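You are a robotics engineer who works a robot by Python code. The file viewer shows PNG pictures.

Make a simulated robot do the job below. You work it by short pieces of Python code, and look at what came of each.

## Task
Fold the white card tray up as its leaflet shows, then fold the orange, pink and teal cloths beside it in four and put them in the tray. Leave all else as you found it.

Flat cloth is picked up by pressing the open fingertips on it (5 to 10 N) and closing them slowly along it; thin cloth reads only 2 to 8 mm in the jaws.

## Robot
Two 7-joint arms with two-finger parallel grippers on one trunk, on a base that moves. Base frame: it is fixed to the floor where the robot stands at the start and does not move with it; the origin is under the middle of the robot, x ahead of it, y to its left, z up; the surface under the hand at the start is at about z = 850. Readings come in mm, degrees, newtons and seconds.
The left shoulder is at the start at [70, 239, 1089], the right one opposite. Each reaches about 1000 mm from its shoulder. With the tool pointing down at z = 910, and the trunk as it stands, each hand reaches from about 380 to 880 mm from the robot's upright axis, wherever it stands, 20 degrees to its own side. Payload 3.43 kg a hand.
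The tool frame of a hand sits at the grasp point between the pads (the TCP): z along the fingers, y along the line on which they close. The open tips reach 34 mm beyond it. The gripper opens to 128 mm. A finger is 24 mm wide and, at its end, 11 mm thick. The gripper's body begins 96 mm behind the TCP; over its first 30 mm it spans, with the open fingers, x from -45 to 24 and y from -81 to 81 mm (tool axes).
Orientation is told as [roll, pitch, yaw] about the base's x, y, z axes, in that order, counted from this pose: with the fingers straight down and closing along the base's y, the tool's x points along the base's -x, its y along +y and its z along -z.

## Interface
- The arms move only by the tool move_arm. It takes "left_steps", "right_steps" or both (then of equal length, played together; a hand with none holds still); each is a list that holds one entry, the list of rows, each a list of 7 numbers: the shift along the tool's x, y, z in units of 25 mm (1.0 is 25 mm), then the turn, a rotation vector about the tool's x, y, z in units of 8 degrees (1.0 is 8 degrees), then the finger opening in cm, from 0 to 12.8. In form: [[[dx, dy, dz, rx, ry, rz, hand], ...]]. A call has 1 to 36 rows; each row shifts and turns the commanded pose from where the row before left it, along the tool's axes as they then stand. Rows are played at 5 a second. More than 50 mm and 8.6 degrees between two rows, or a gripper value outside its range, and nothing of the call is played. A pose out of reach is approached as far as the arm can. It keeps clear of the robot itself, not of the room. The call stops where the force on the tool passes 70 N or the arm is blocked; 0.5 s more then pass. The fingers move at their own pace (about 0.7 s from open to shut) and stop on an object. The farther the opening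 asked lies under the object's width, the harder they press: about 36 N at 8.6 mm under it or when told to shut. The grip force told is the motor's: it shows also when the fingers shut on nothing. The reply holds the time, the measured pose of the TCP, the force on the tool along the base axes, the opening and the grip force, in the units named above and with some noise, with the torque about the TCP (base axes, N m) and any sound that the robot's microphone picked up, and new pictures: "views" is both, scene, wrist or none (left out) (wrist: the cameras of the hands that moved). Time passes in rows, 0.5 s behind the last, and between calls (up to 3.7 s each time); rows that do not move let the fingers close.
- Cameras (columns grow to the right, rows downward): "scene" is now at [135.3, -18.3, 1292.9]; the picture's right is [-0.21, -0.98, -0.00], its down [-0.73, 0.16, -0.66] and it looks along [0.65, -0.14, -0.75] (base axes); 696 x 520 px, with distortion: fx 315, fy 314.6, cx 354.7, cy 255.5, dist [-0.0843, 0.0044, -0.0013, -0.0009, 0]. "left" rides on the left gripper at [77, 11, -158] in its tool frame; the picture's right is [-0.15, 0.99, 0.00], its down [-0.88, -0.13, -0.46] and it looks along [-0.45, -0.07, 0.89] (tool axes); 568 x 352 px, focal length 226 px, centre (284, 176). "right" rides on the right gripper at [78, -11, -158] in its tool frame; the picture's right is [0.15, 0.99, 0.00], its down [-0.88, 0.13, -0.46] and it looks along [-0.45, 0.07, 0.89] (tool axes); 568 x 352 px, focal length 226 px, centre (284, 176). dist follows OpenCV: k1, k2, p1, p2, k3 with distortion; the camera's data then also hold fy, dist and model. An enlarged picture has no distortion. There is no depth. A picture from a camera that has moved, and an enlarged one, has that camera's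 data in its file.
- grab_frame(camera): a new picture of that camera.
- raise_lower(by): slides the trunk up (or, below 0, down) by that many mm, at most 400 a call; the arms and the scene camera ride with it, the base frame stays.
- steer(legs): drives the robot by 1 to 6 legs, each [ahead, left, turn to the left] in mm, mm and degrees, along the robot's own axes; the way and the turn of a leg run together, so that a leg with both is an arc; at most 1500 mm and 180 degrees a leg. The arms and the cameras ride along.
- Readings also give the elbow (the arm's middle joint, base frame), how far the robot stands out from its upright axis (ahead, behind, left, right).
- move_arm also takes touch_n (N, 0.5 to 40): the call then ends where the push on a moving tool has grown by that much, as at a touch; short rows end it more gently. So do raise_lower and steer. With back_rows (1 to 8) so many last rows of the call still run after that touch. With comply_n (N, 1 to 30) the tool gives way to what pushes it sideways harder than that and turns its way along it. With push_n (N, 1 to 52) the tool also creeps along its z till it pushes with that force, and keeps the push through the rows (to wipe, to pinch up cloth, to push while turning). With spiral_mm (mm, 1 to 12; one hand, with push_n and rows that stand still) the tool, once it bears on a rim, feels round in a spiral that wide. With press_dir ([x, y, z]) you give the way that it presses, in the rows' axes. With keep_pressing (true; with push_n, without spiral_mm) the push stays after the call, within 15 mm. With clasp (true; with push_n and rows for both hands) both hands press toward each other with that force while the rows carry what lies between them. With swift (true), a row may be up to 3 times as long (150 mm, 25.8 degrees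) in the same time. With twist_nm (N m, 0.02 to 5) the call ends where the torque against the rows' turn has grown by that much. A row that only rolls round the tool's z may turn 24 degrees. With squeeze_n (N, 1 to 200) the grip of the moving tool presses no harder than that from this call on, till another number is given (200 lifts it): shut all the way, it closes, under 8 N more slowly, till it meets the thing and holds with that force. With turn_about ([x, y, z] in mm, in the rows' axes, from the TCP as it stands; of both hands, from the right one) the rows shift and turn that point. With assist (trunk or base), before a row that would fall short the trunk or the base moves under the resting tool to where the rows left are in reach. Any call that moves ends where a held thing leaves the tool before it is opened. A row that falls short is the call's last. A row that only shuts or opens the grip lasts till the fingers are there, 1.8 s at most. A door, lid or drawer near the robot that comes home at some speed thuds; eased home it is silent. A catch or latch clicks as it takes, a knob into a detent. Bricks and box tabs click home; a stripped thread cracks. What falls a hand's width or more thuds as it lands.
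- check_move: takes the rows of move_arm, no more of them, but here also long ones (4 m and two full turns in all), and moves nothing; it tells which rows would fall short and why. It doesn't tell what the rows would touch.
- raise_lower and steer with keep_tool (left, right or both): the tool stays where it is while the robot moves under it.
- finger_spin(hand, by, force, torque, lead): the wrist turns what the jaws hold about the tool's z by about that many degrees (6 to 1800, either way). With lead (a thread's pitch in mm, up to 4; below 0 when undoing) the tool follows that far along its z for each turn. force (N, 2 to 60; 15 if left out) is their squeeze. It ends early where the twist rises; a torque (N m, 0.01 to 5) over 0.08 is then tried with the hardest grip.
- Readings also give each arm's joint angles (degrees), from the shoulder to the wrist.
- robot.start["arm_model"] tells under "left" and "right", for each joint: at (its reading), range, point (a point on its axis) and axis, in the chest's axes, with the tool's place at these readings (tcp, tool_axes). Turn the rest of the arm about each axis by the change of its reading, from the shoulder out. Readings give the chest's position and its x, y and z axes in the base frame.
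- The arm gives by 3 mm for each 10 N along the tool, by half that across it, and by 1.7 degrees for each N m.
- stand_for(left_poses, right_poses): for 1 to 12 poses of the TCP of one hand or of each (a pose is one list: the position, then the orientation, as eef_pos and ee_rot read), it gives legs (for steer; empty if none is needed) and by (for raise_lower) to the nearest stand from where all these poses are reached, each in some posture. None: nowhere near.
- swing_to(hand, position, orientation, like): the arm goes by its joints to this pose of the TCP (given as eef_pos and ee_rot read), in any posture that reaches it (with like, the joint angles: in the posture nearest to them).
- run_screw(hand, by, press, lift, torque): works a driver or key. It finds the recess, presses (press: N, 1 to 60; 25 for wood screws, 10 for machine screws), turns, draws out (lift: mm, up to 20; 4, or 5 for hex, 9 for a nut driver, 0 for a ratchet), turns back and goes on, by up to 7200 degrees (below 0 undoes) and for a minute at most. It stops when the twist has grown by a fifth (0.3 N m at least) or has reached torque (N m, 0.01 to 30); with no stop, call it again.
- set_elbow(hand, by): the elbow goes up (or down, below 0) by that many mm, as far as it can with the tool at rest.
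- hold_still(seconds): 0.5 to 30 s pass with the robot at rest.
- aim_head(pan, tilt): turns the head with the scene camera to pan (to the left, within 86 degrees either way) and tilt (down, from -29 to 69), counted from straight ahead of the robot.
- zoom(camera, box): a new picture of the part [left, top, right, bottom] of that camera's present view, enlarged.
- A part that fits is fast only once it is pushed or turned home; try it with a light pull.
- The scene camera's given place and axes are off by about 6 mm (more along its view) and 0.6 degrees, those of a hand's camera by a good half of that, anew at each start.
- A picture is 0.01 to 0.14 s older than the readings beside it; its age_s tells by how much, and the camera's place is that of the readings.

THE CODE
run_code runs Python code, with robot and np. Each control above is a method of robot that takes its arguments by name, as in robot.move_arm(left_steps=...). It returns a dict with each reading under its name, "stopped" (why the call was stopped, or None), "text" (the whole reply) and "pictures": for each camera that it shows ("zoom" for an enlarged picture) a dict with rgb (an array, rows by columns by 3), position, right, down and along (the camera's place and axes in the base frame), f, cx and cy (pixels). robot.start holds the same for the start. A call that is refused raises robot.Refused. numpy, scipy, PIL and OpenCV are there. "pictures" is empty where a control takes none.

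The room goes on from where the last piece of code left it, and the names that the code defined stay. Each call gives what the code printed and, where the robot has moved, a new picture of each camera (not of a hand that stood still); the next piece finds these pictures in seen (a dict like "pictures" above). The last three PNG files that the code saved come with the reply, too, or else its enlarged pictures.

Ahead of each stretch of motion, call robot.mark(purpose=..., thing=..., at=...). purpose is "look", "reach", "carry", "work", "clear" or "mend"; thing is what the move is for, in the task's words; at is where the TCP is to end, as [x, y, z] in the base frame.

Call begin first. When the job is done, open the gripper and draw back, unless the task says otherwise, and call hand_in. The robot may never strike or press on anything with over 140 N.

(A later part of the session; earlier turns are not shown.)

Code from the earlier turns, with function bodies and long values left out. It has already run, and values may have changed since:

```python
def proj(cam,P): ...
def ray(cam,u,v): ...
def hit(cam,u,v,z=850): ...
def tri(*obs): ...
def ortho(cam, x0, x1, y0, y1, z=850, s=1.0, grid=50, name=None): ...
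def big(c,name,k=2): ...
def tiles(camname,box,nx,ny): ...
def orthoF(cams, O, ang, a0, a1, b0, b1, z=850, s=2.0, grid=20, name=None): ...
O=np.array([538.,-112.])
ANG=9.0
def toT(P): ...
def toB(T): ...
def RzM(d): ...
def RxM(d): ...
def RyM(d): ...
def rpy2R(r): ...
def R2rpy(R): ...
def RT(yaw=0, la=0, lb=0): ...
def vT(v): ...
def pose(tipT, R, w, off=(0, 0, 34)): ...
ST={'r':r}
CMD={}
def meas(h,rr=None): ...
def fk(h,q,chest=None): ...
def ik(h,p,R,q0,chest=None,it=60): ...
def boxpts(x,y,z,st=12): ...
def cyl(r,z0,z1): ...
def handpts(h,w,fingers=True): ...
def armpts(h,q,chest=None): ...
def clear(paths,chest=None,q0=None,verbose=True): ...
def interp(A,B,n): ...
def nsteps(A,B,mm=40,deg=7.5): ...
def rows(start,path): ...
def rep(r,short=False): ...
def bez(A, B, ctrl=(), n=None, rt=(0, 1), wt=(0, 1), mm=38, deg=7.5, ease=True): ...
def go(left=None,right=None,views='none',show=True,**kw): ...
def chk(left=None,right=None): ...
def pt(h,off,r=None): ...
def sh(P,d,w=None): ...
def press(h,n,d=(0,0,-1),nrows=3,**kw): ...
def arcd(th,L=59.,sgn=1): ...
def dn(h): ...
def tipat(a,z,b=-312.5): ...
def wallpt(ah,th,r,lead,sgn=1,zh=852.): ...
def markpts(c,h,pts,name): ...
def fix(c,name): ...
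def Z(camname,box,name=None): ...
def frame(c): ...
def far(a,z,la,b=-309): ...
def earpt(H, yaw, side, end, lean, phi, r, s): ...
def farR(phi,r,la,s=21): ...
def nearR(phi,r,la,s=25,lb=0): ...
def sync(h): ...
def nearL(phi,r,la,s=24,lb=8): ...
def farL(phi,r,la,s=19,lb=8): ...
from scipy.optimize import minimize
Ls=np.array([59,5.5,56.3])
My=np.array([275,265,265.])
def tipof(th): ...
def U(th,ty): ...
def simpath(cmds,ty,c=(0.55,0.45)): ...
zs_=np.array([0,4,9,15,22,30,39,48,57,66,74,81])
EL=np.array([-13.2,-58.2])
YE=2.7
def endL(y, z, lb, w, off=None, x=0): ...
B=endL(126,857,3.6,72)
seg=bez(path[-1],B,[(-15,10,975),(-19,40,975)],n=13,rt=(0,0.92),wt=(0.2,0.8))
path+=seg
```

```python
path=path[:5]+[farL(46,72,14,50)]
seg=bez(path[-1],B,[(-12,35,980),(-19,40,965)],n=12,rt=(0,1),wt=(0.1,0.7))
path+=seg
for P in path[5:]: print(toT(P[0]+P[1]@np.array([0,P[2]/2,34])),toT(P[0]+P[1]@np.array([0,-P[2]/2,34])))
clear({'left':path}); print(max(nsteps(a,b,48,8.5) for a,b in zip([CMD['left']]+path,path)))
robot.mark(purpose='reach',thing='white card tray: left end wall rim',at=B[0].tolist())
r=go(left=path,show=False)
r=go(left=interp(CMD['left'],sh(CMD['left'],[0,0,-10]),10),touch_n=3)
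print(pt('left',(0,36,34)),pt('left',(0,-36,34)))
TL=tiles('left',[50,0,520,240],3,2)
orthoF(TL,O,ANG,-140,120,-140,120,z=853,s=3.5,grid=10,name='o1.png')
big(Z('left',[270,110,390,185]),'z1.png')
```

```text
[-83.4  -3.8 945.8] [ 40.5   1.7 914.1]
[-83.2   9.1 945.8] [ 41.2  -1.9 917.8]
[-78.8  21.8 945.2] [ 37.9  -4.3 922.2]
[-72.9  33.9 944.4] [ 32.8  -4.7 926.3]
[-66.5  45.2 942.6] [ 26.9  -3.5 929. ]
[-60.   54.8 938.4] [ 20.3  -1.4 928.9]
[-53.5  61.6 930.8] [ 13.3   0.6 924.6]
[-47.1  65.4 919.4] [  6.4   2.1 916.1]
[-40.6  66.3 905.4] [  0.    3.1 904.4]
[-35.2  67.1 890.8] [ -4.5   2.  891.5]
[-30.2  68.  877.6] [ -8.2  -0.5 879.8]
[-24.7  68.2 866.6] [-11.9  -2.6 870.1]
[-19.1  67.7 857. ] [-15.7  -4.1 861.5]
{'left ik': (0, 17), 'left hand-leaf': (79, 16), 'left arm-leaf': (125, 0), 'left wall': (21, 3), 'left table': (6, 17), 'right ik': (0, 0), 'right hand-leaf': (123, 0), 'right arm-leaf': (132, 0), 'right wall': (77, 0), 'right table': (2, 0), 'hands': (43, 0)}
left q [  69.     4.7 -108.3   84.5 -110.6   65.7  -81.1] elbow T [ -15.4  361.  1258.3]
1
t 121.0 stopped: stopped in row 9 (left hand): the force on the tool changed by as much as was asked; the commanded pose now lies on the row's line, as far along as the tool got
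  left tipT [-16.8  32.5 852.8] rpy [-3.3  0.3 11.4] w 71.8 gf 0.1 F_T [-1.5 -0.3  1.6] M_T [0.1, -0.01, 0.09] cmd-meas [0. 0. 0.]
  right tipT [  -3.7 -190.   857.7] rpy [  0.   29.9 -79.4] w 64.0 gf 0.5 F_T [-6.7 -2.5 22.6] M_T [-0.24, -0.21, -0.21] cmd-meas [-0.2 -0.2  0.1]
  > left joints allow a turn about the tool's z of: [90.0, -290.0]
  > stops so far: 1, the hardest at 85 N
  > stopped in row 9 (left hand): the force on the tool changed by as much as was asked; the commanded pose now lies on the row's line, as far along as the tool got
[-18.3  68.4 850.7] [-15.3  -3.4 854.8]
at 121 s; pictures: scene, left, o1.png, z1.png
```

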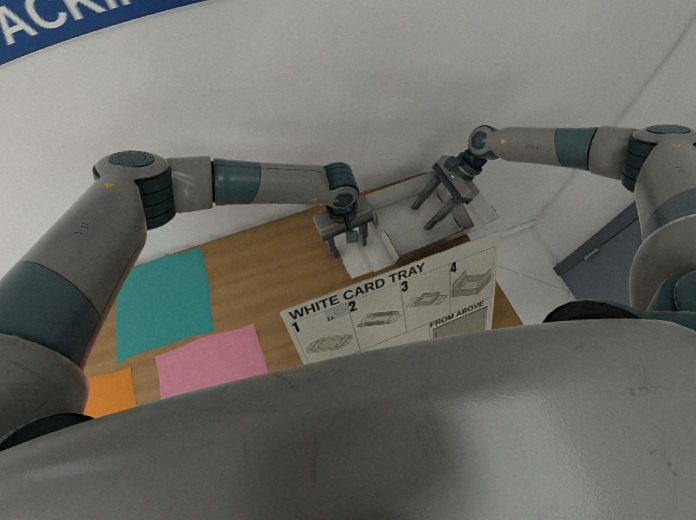

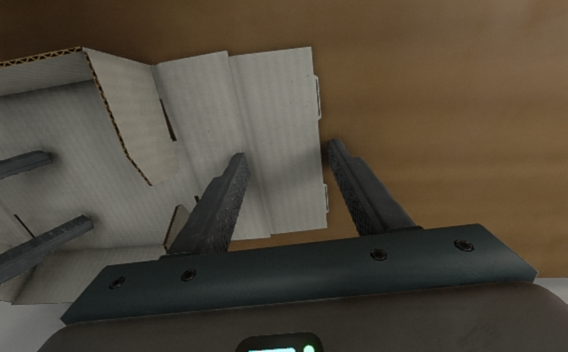

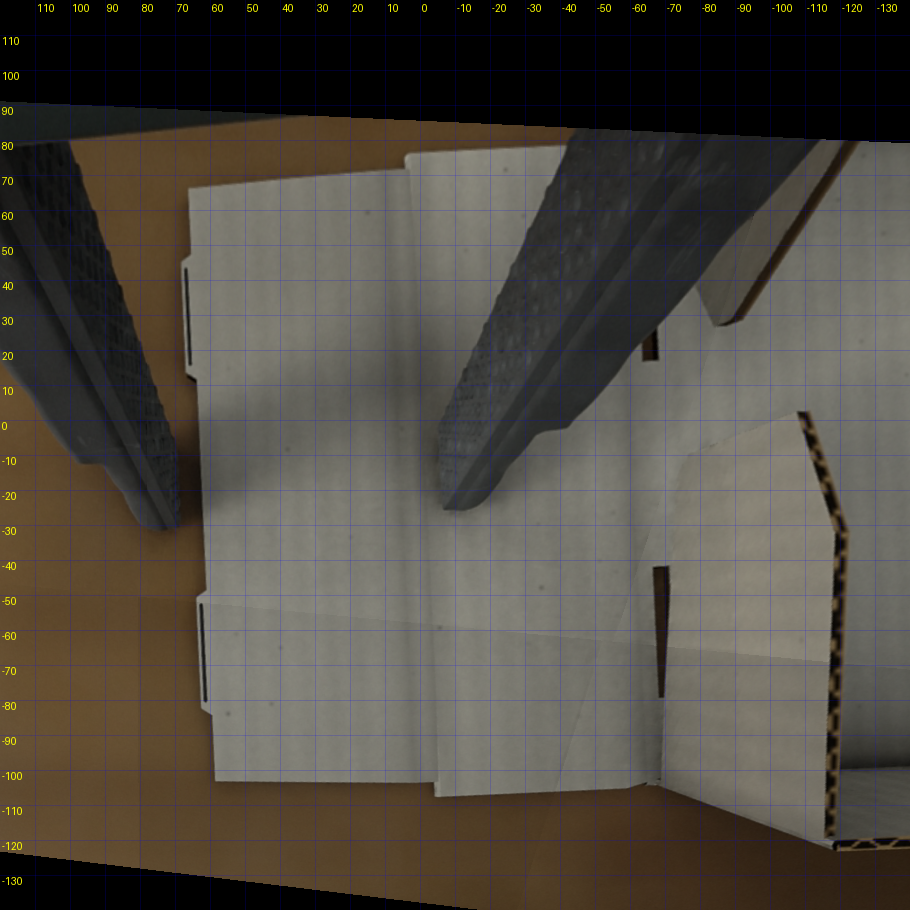

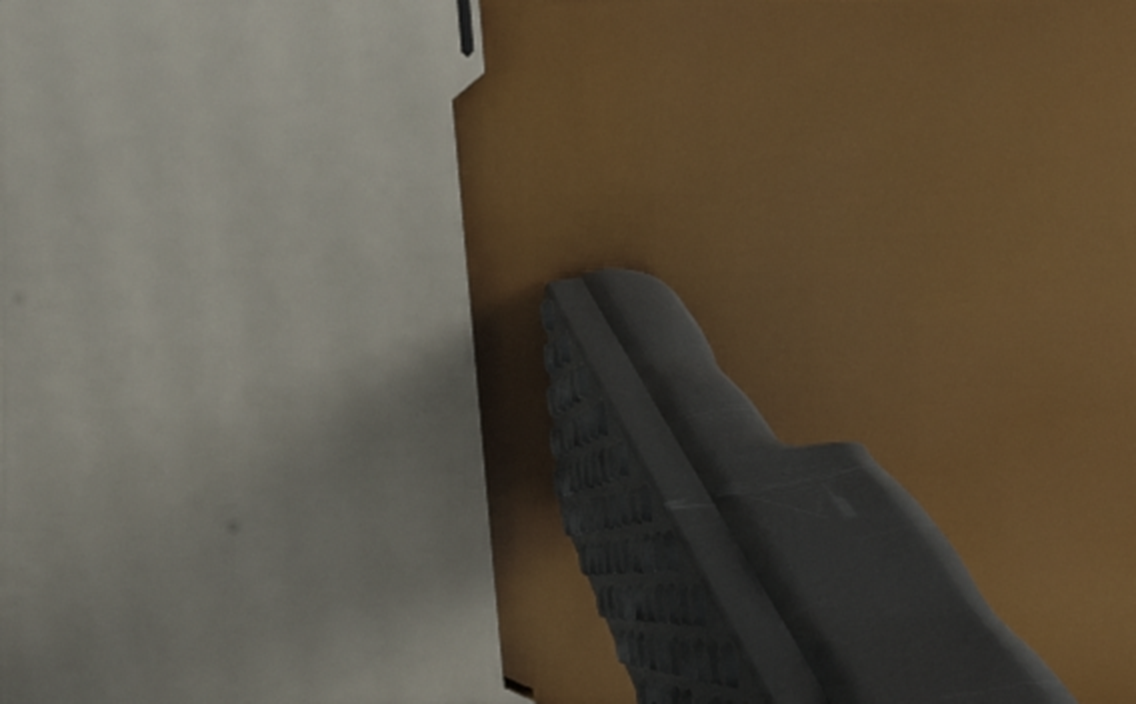

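```python
def shE(P,dy,dz,w=None): return sh(P,RzM(YE)@np.array([0,dy,dz]),w)
B=shE(CMD['left'],-10,-0.4)
robot.mark(purpose='work',thing='white card tray: left end wall, pad against its rim',at=B[0].tolist())
r=go(left=interp(CMD['left'],B,3)); print(pt('left',(0,36,34)),pt('left',(0,-36,34)))
big(Z('left',[270,110,390,185]),'z1.png')
```

```text
t 121.9 stopped: None
  left tipT [-15.9  25.5 852.4] rpy [-2.9  0.3 11.5] w 72.9 gf 3.9 F_T [-1.1  6.6  0.9] M_T [0.39, 0.05, 0.03] cmd-meas [-0.4 -2.8 -0.1]
  right tipT [  -3.7 -190.   857.8] rpy [  0.   29.8 -79.4] w 64.0 gf 0.0 F_T [-6.6 -3.8 22.3] M_T [-0.38, -0.19, -0.17] cmd-meas [-0.2 -0.3  0. ]
  > left joints allow a turn about the tool's z of: [90.0, -290.0]
  > stops so far: 1, the hardest at 85 N
[-17.5  61.4 850.6] [-14.4 -10.4 854.3]
at 122 s; pictures: scene, left, z1.png
```

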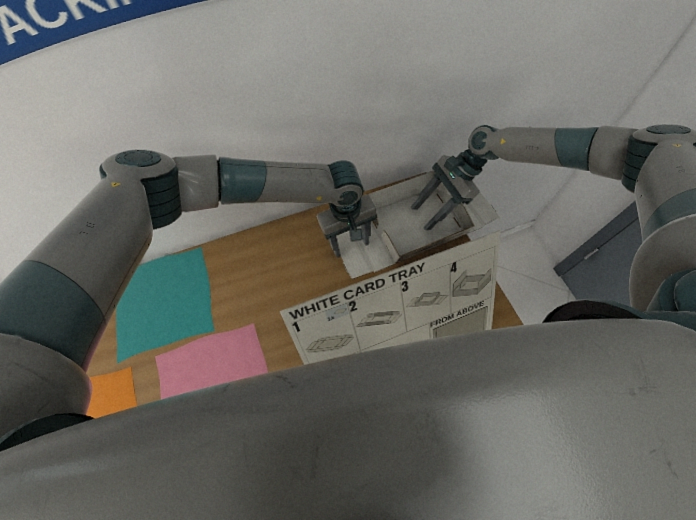

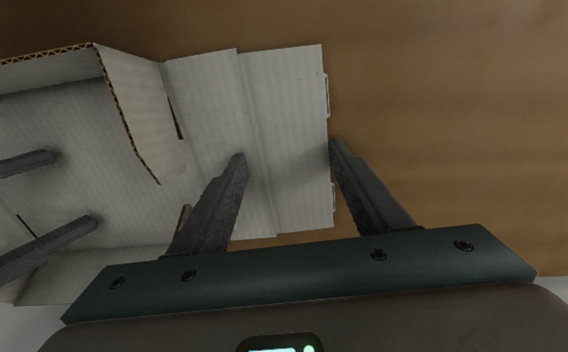

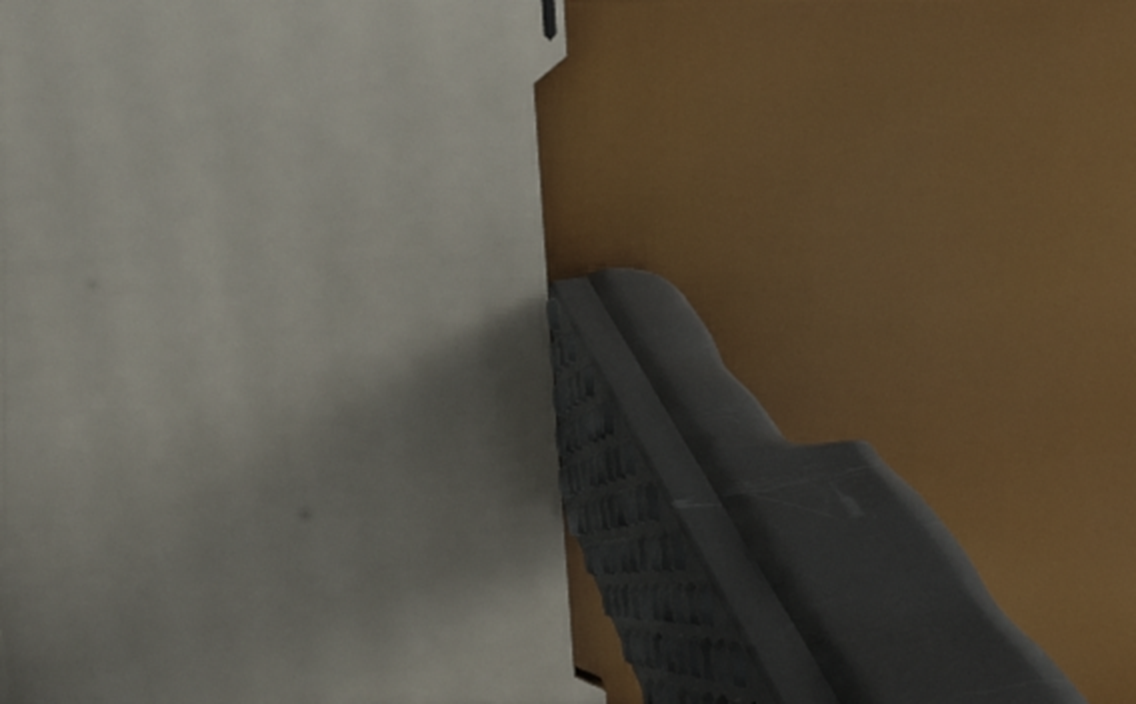

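```python
A0=CMD['left']; tip0=toT(A0[0]+A0[1]@np.array([0,36,34.]))
def toE(T): 
    return RzM(-YE)@(np.asarray(T,float)-np.r_[EL,0])
e0=toE(tip0); print(e0)
path=[]
for z,lb in zip([1.5,5,10,16,23,31,40,49,58,67,75,82],[3.3,3.3,3.3,3.5,4,5,6,7.5,9,10.5,12,13]):
    path.append(endL(e0[1]-0.7-(120.8-np.sqrt(120.8**2-z*z))-0.09*z,e0[2]+z,lb,72,x=e0[0]))
clear({'left':path})
robot.mark(purpose='work',thing='white card tray: fold the left end wall up',at=path[-1][0].tolist())
r=go(left=path); print(toE(pt('left',(0,36,34))))
big(frame('left'),'z1.png'); big(Z('scene',[310,160,490,290]),'z2.png',2)
```

```text
[  0.8 116.7 850.3]
{'left ik': (0, 11), 'left hand-leaf': (80, 0), 'left arm-leaf': (139, 0), 'left wall': (93, 11), 'left table': (1, 0), 'right ik': (0, 0), 'right hand-leaf': (123, 0), 'right arm-leaf': (131, 0), 'right wall': (77, 0), 'right table': (2, 0), 'hands': (123, 11)}
left q [  73.1    6.2 -102.3   90.8 -109.2   63.8  -79.2] elbow T [  -2.7  370.6 1290.2]
t 124.8 stopped: None
  left tipT [-14.1 -17.  940.5] rpy [-13.1   0.4  11.7] w 71.8 gf 0.0 F_T [-0.2  0.1 -0.8] M_T [-0.05, -0.02, 0.04] cmd-meas [-0.   0.2 -0.1]
  right tipT [  -3.6 -190.   857.7] rpy [  0.   29.9 -79.4] w 64.0 gf 0.6 F_T [-7.  -2.3 23.3] M_T [-0.32, -0.2, -0.2] cmd-meas [-0.3 -0.2  0.1]
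  > left joints allow a turn about the tool's z of: [100.0, -290.0]
  > stops so far: 1, the hardest at 85 N
[  1.   76.3 932.3]
at 125 s; pictures: scene, left, z1.png, z2.png
```

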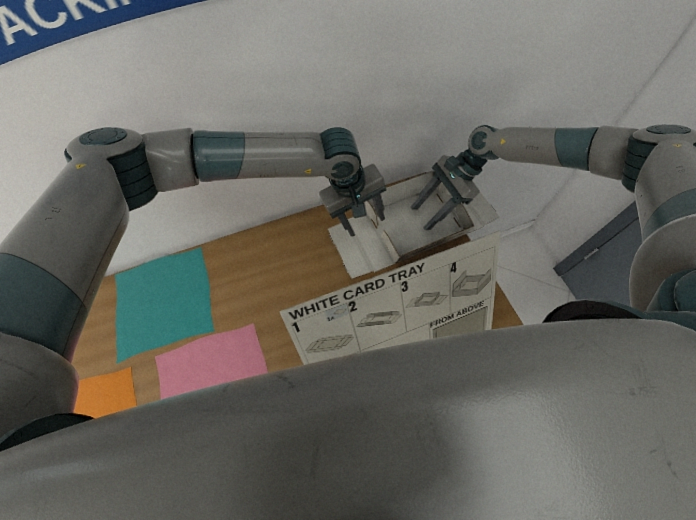

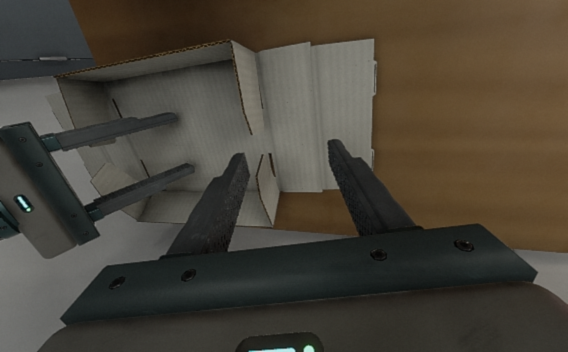

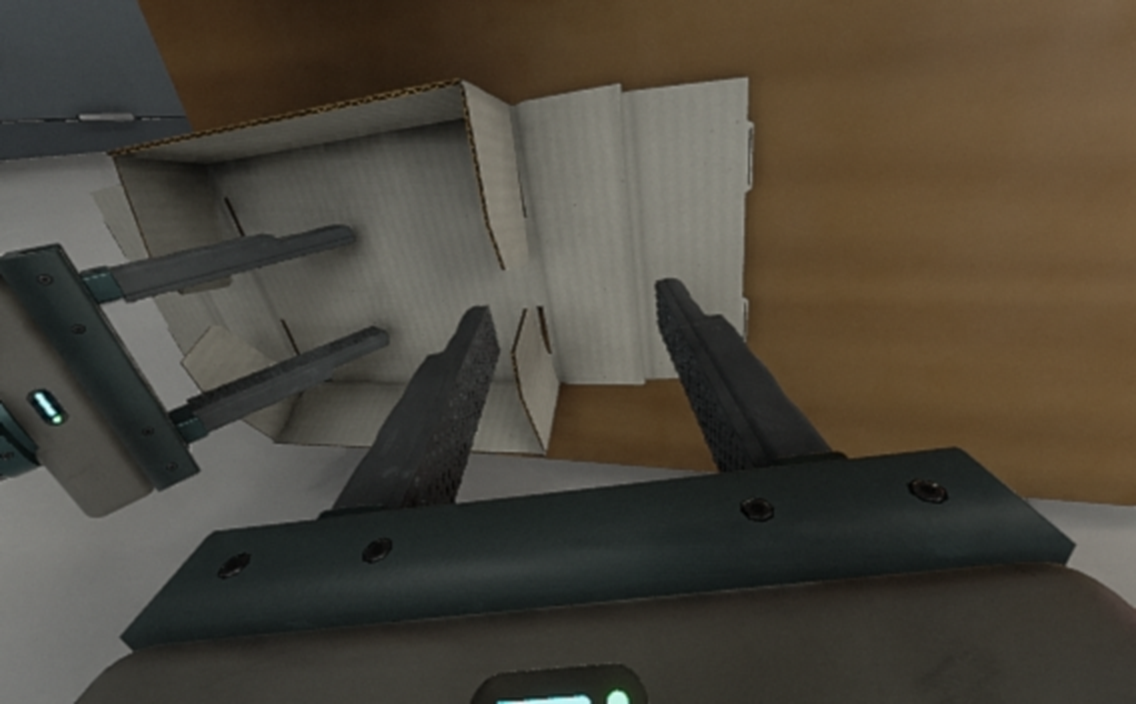

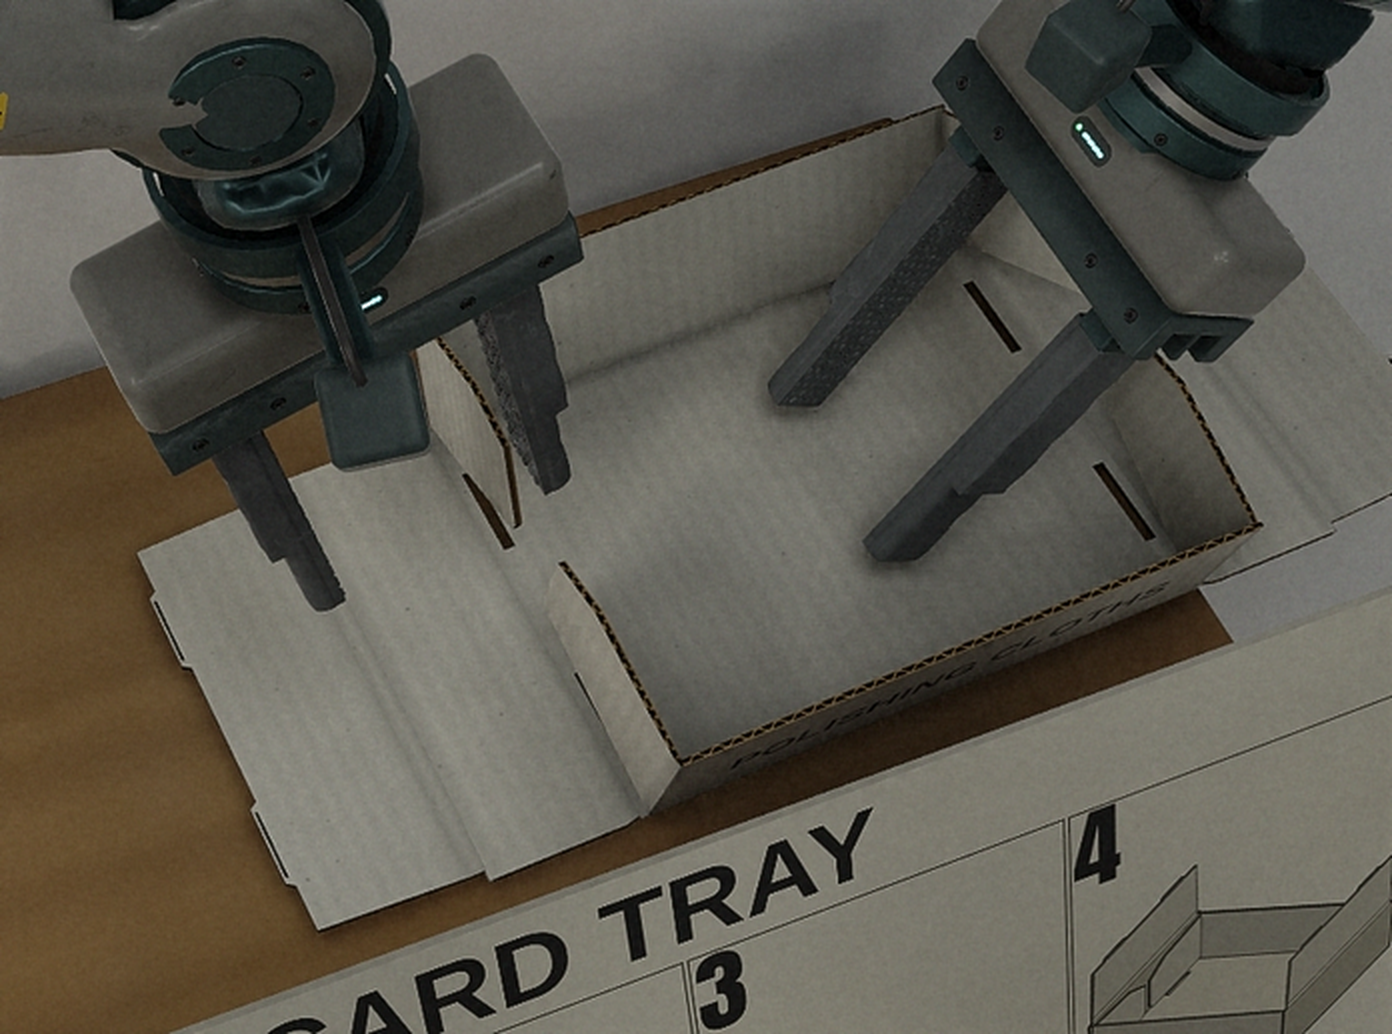

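```python
TL=tiles('left',[200,0,420,220],2,3)
orthoF(TL,O,ANG,-140,120,-100,120,z=853,s=4,grid=10,name='o1.png')
print(toT(TL[0]['position']))
big(Z('scene',[320,215,400,290]),'z2.png',2)
```

```text
[ -93.7   32.2 1126.3]
at 125 s; pictures: o1.png, z2.png
```

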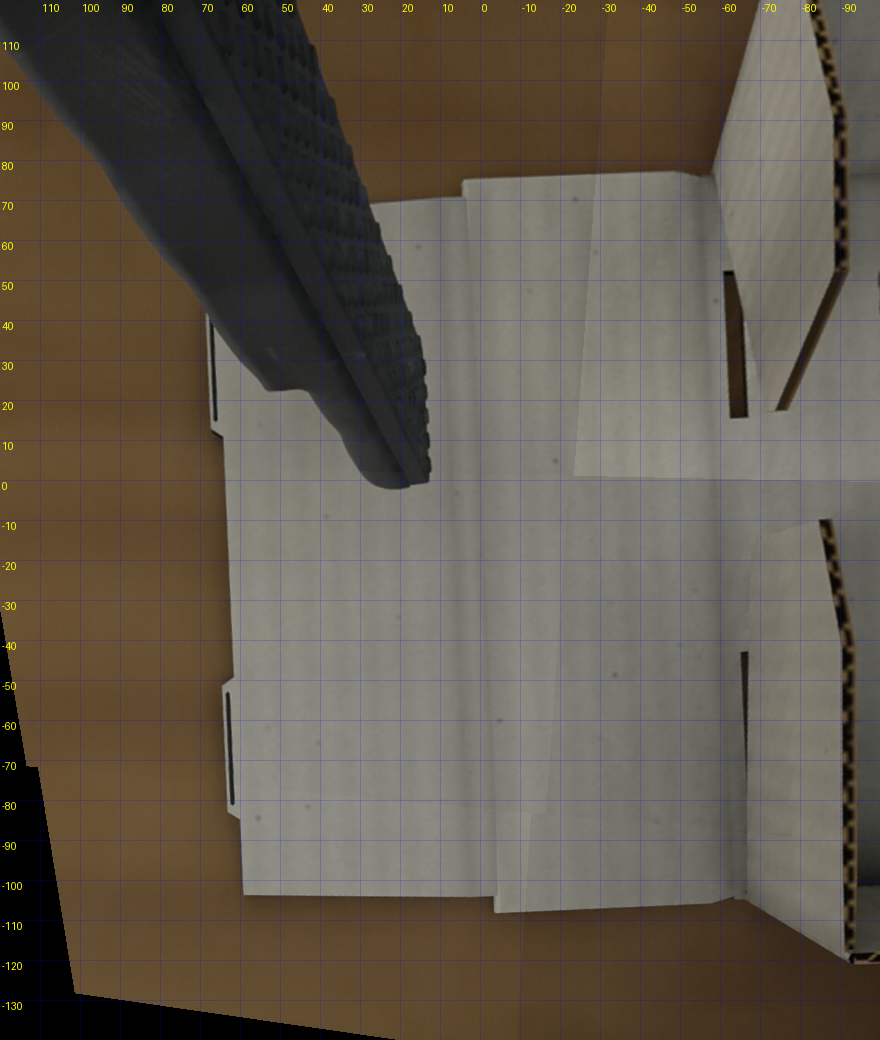

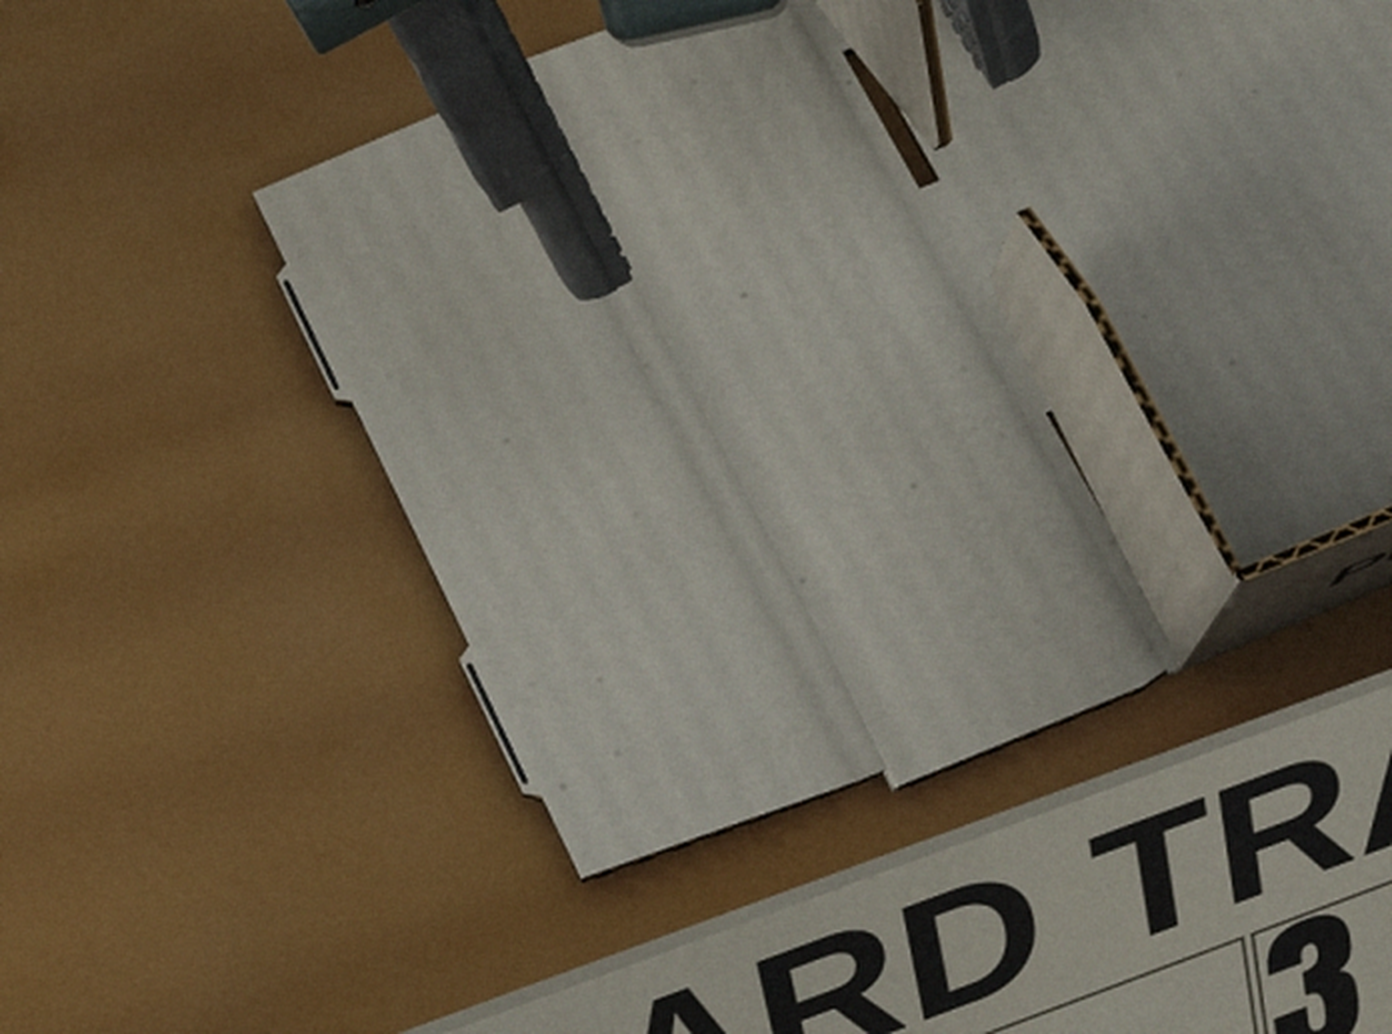

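```python
def unpress(h,c=0.45):
    m=meas(h); F=np.array(ST['r'][h+'_wrist_force'],float); CMD[h]=(m[0]-c*F,m[1],CMD[h][2])
unpress('right')
Rg=RT(-87.3,0,-30)
G=pose([-102,-178,873],Rg,44); Gup=pose([-102,-205,924],Rg,44)
pr=bez(CMD['right'],Gup,[(-2,-235,975),(-80,-228,985)],n=7,wt=(0.2,0.8))
Lw=endL(131,862,20,72)
pl=bez(CMD['left'],Lw,[(-17,60,960)],n=7)
for P in pr: print(toT(P[0]+P[1]@np.array([-12,P[2]/2,34])),toT(P[0]+P[1]@np.array([-12,-P[2]/2,34])))
chk(pl,pr+[G])
robot.mark(purpose='mend',thing='white card tray: near side wall, to raise the tray after the end flap slipped',at=G[0].tolist())
r=go(pl,pr); sync('right')
TR=tiles('right',[100,0,500,240],3,2)
orthoF(TR,O,ANG,-160,120,-300,-40,z=910,s=3,grid=10,name='o2.png')
```

```text
[  30.  -204.8  863.4] [ -33.9 -206.7  863.2]
[  20.7 -212.2  891.8] [ -40.5 -214.1  891.4]
[  -1.4 -218.2  919.5] [ -57.7 -220.1  918.9]
[ -31.9 -219.8  933.4] [ -83.5 -221.6  932.7]
[ -58.4 -218.1  932.3] [-105.2 -219.8  931.5]
[ -73.2 -216.   925.2] [-117.2 -217.7  924.4]
[ -79.5 -214.5  918.5] [-123.4 -216.3  917.5]
{'left ik': (0, 7), 'left hand-leaf': (79, 7), 'left arm-leaf': (138, 6), 'left wall': (92, 1), 'left table': (8, 6), 'right ik': (0, 7), 'right hand-leaf': (29, 7), 'right arm-leaf': (96, 7), 'right wall': (76, 0), 'right table': (13, 0), 'hands': (140, 0)}
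left q [  66.    16.3 -104.5   95.4 -118.3   52.5  -81.1] elbow T [ -18.5  449.1 1243.1]
right q [  61.3   61.9 -101.8   97.5  -74.9   44.   -82. ] elbow T [-343.7 -442.7 1304.6]
8 rows: every row is in reach
t 127.4 stopped: None
  left tipT [-17.3  38.2 874.1] rpy [-20.2   0.8  11.6] w 71.8 gf 0.1 F_T [-0.4  0.1  0.2] M_T [0.04, -0.04, 0.08] cmd-meas [-0.3  0.6  0.2]
  right tipT [-106.  -204.   926.1] rpy [  1.9  29.9 -77.5] w 43.5 gf 0.1 F_T [-2.5  2.  -0.4] M_T [-0.32, -0.4, -0.21] cmd-meas [ 4.1 -1.1 -2.2]
  > left joints allow a turn about the tool's z of: [130.0, -300.0]
  > right joints allow a turn about the tool's z of: [270.0, -90.0]
  > stops so far: 1, the hardest at 85 N
at 127 s; pictures: scene, right, left, o2.png
```

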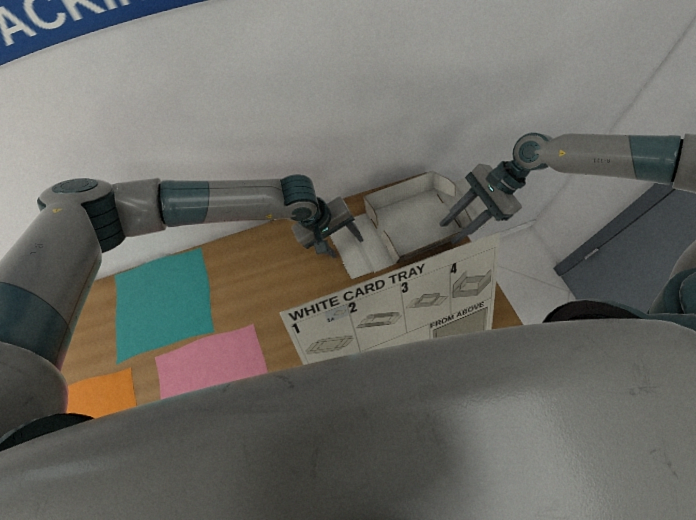

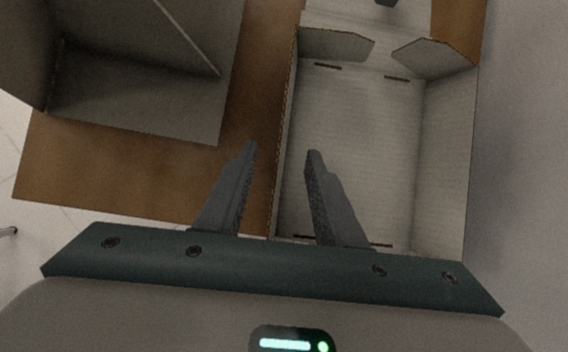

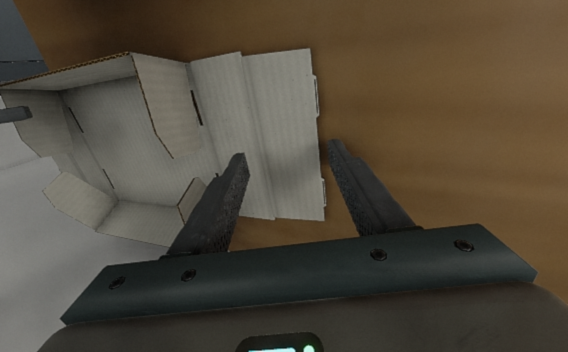

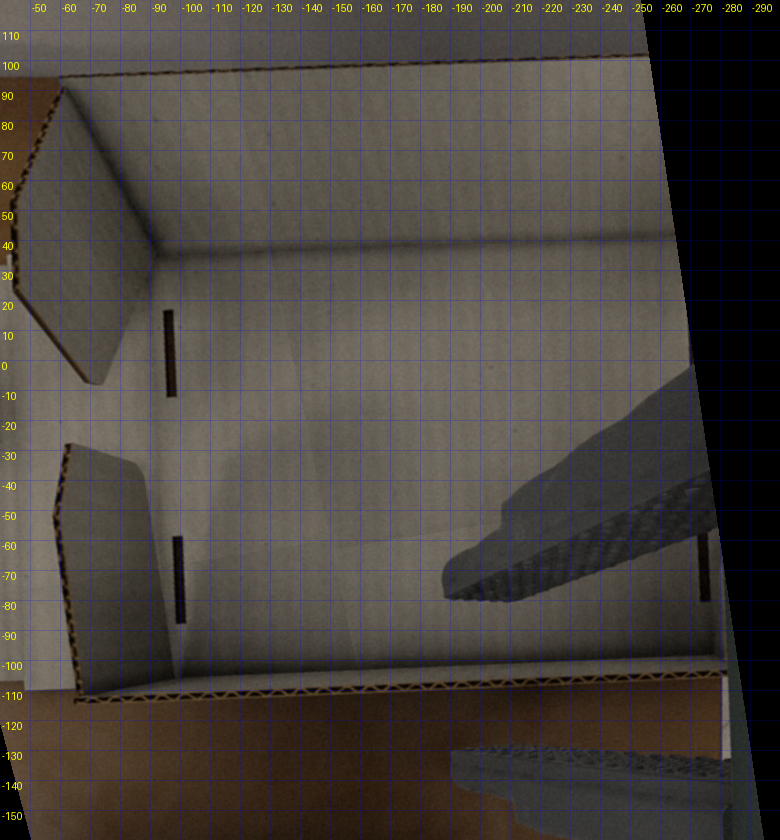

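```python
G=pose([-100.5,-178,873],Rg,40)
pr=interp(CMD['right'],G,4)
robot.mark(purpose='reach',thing='white card tray: near side wall',at=G[0].tolist())
r=go(right=pr,show=False)
G=(G[0],G[1],0.)
r=go(right=[G,G,G,G],squeeze_n=30)
robot.mark(purpose='work',thing='white card tray: raise it so that the end flap stands off the table',at=sh(G,[0,0,24])[0].tolist())
r=go(right=interp(G,sh(G,[2,0,24]),3))
big(frame('left'),'z1.png'); big(Z('scene',[310,160,490,290]),'z2.png',2)
```

```text
t 130.6 stopped: None
  left tipT [-17.7  38.8 873.9] rpy [-20.2   0.8  11.6] w 71.8 gf 0.1 F_T [0.2 0.2 0.4] M_T [0.03, 0.05, 0.03] cmd-meas [ 0.1 -0.   0.4]
  right tipT [-101.3 -178.4  872.4] rpy [  1.4  30.2 -78. ] w 1.9 gf 36.1 F_T [-2.9  2.4 -0.4] M_T [-0.44, -0.49, -0.24] cmd-meas [0.7 0.5 0.6]
  > right joints allow a turn about the tool's z of: [270.0, -90.0]
  > stops so far: 1, the hardest at 85 N
t 131.9 stopped: None
  left tipT [-17.6  38.7 873.9] rpy [-20.2   0.8  11.6] w 71.8 gf 0.1 F_T [ 0.3 -0.1  0.3] M_T [0.08, 0.06, 0.03] cmd-meas [ 0.  -0.   0.4]
  right tipT [ -98.3 -177.7  896.4] rpy [  1.3  30.2 -78.2] w 1.9 gf 36.1 F_T [-3.   2.1 -1.2] M_T [-0.33, -0.43, -0.26] cmd-meas [-0.3 -0.2  0.6]
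  > right joints allow a turn about the tool's z of: [270.0, -90.0]
  > stops so far: 1, the hardest at 85 N
at 132 s; pictures: scene, right, z1.png, z2.png
```

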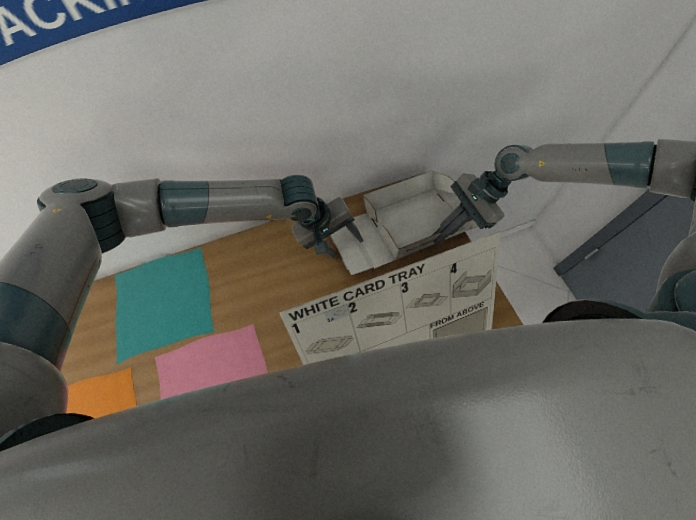

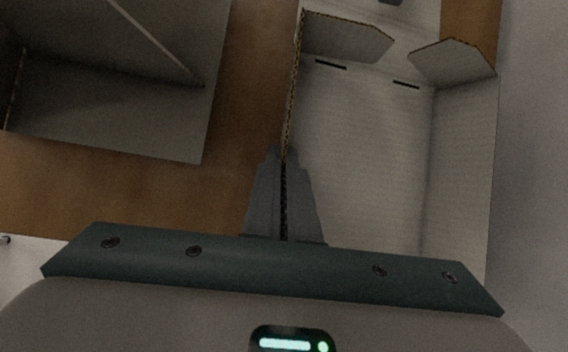

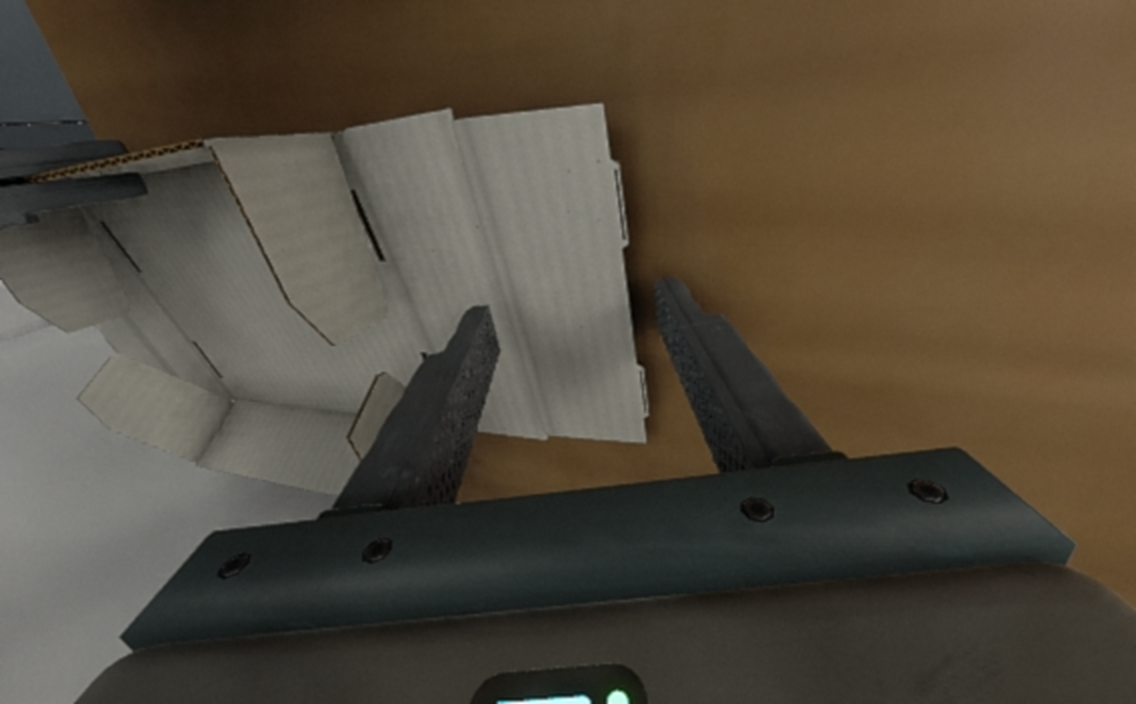

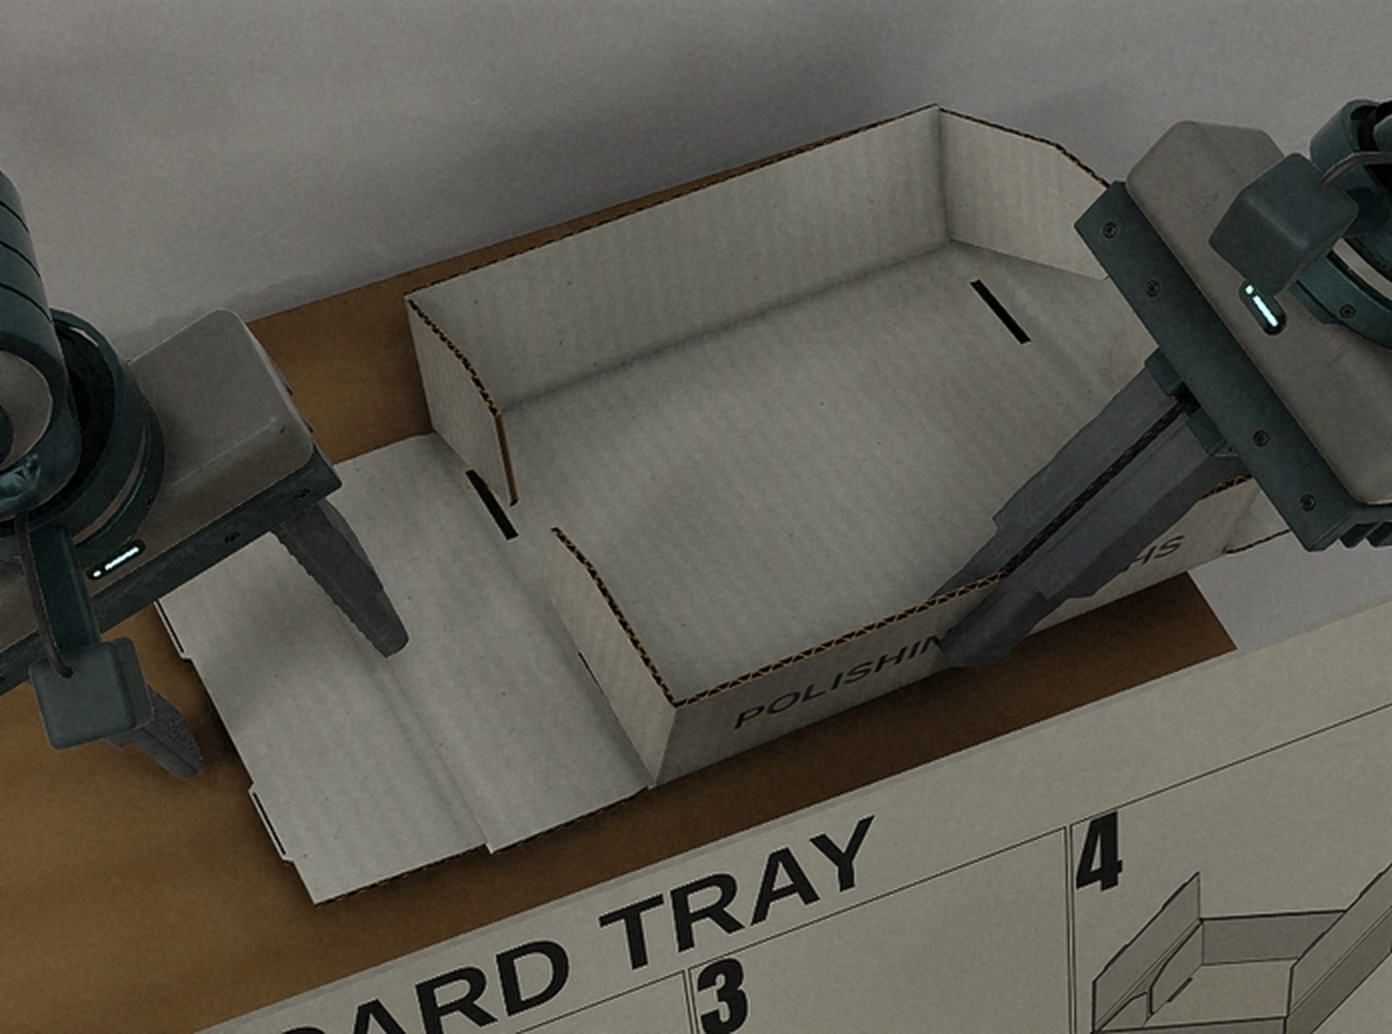

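```python
cl=Z('left',[200,30,420,235]); big(cl,'z1.png')
fl=frame('left')
for z in(865,870,873,876,879):
    pn=toT(hit(fl,602.5/2,103/2,z)); pf=toT(hit(fl,646/2,442/2,853.5)); print(z,pn,pf,np.linalg.norm(pn-pf))
```

```text
865 [-101.9   54.9  865. ] [ 65.7  64.9 853.5] 168.2570212488797
870 [-101.8   56.4  870. ] [ 65.7  64.9 853.5] 168.4625231517777
873 [-101.7   57.3  873. ] [ 65.7  64.9 853.5] 168.66324151354365
876 [-101.6   58.2  876. ] [ 65.7  64.9 853.5] 168.9217820153472
879 [-101.5   59.1  879. ] [ 65.7  64.9 853.5] 169.2378796570578
at 132 s; pictures: z1.png
```

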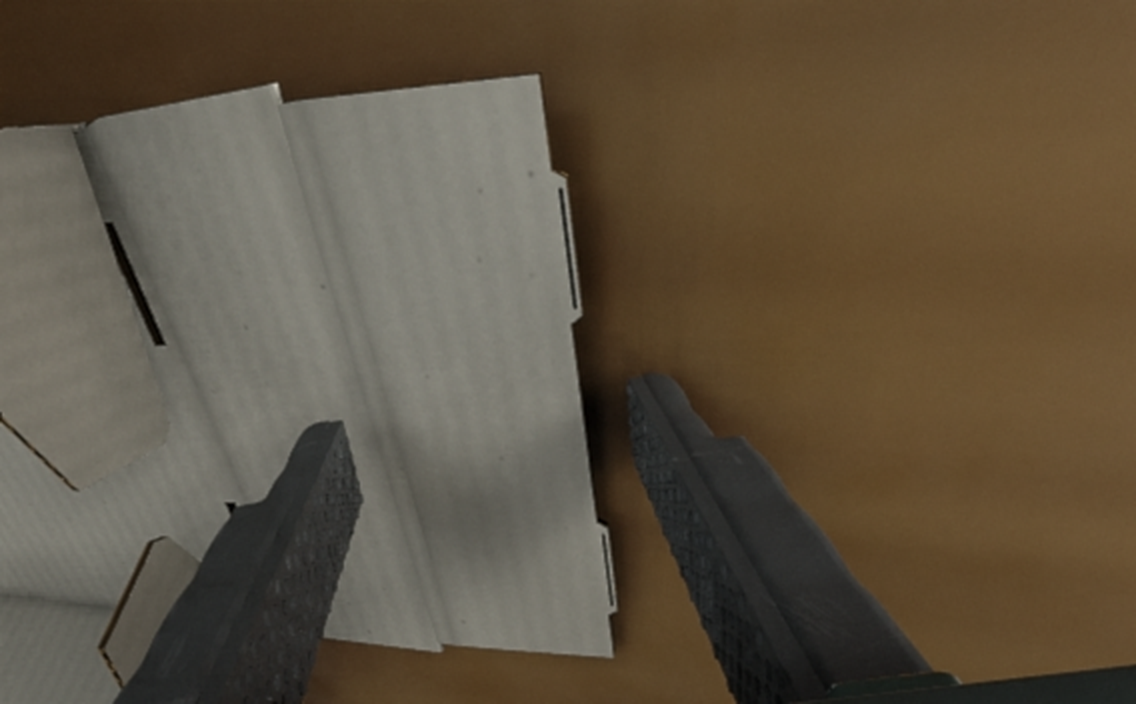

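```python
pr=interp(CMD['right'],sh(CMD['right'],[1,0,10]),2)
pl=[endL(128,858,20,72,x=-6),endL(125,856,20,72,x=-10),endL(120,855.5,20,72,x=-10),endL(115,855.5,20,72,x=-10),endL(111.5,855.5,20,72,x=-10)]
robot.mark(purpose='reach',thing='white card tray: left end wall rim',at=pl[-1][0].tolist())
r=go(pl,pr); print(toE(pt('left',(0,36,34))))
big(Z('left',[200,30,420,235]),'z1.png'); big(Z('scene',[310,200,420,290]),'z2.png',2)
```

```text
t 133.3 stopped: None
  left tipT [-26.8  20.  866.4] rpy [-19.9   0.8  11.7] w 72.4 gf 1.3 F_T [ 0.5  3.8 -0.1] M_T [0.06, -0.03, 0.07] cmd-meas [ 0.1 -1.1  1.3]
  right tipT [ -97.8 -179.6  906.1] rpy [  1.3  30.  -78.3] w 1.9 gf 35.6 F_T [-3.2 -1.  -1.1] M_T [-0.41, -0.42, -0.31] cmd-meas [0.3 1.6 0.9]
  > left joints allow a turn about the tool's z of: [130.0, -300.0]
  > right joints allow a turn about the tool's z of: [270.0, -90.0]
  > stops so far: 1, the hardest at 85 N
[-10.1 112.6 854.2]
at 133 s; pictures: scene, right, left, z1.png, z2.png
```

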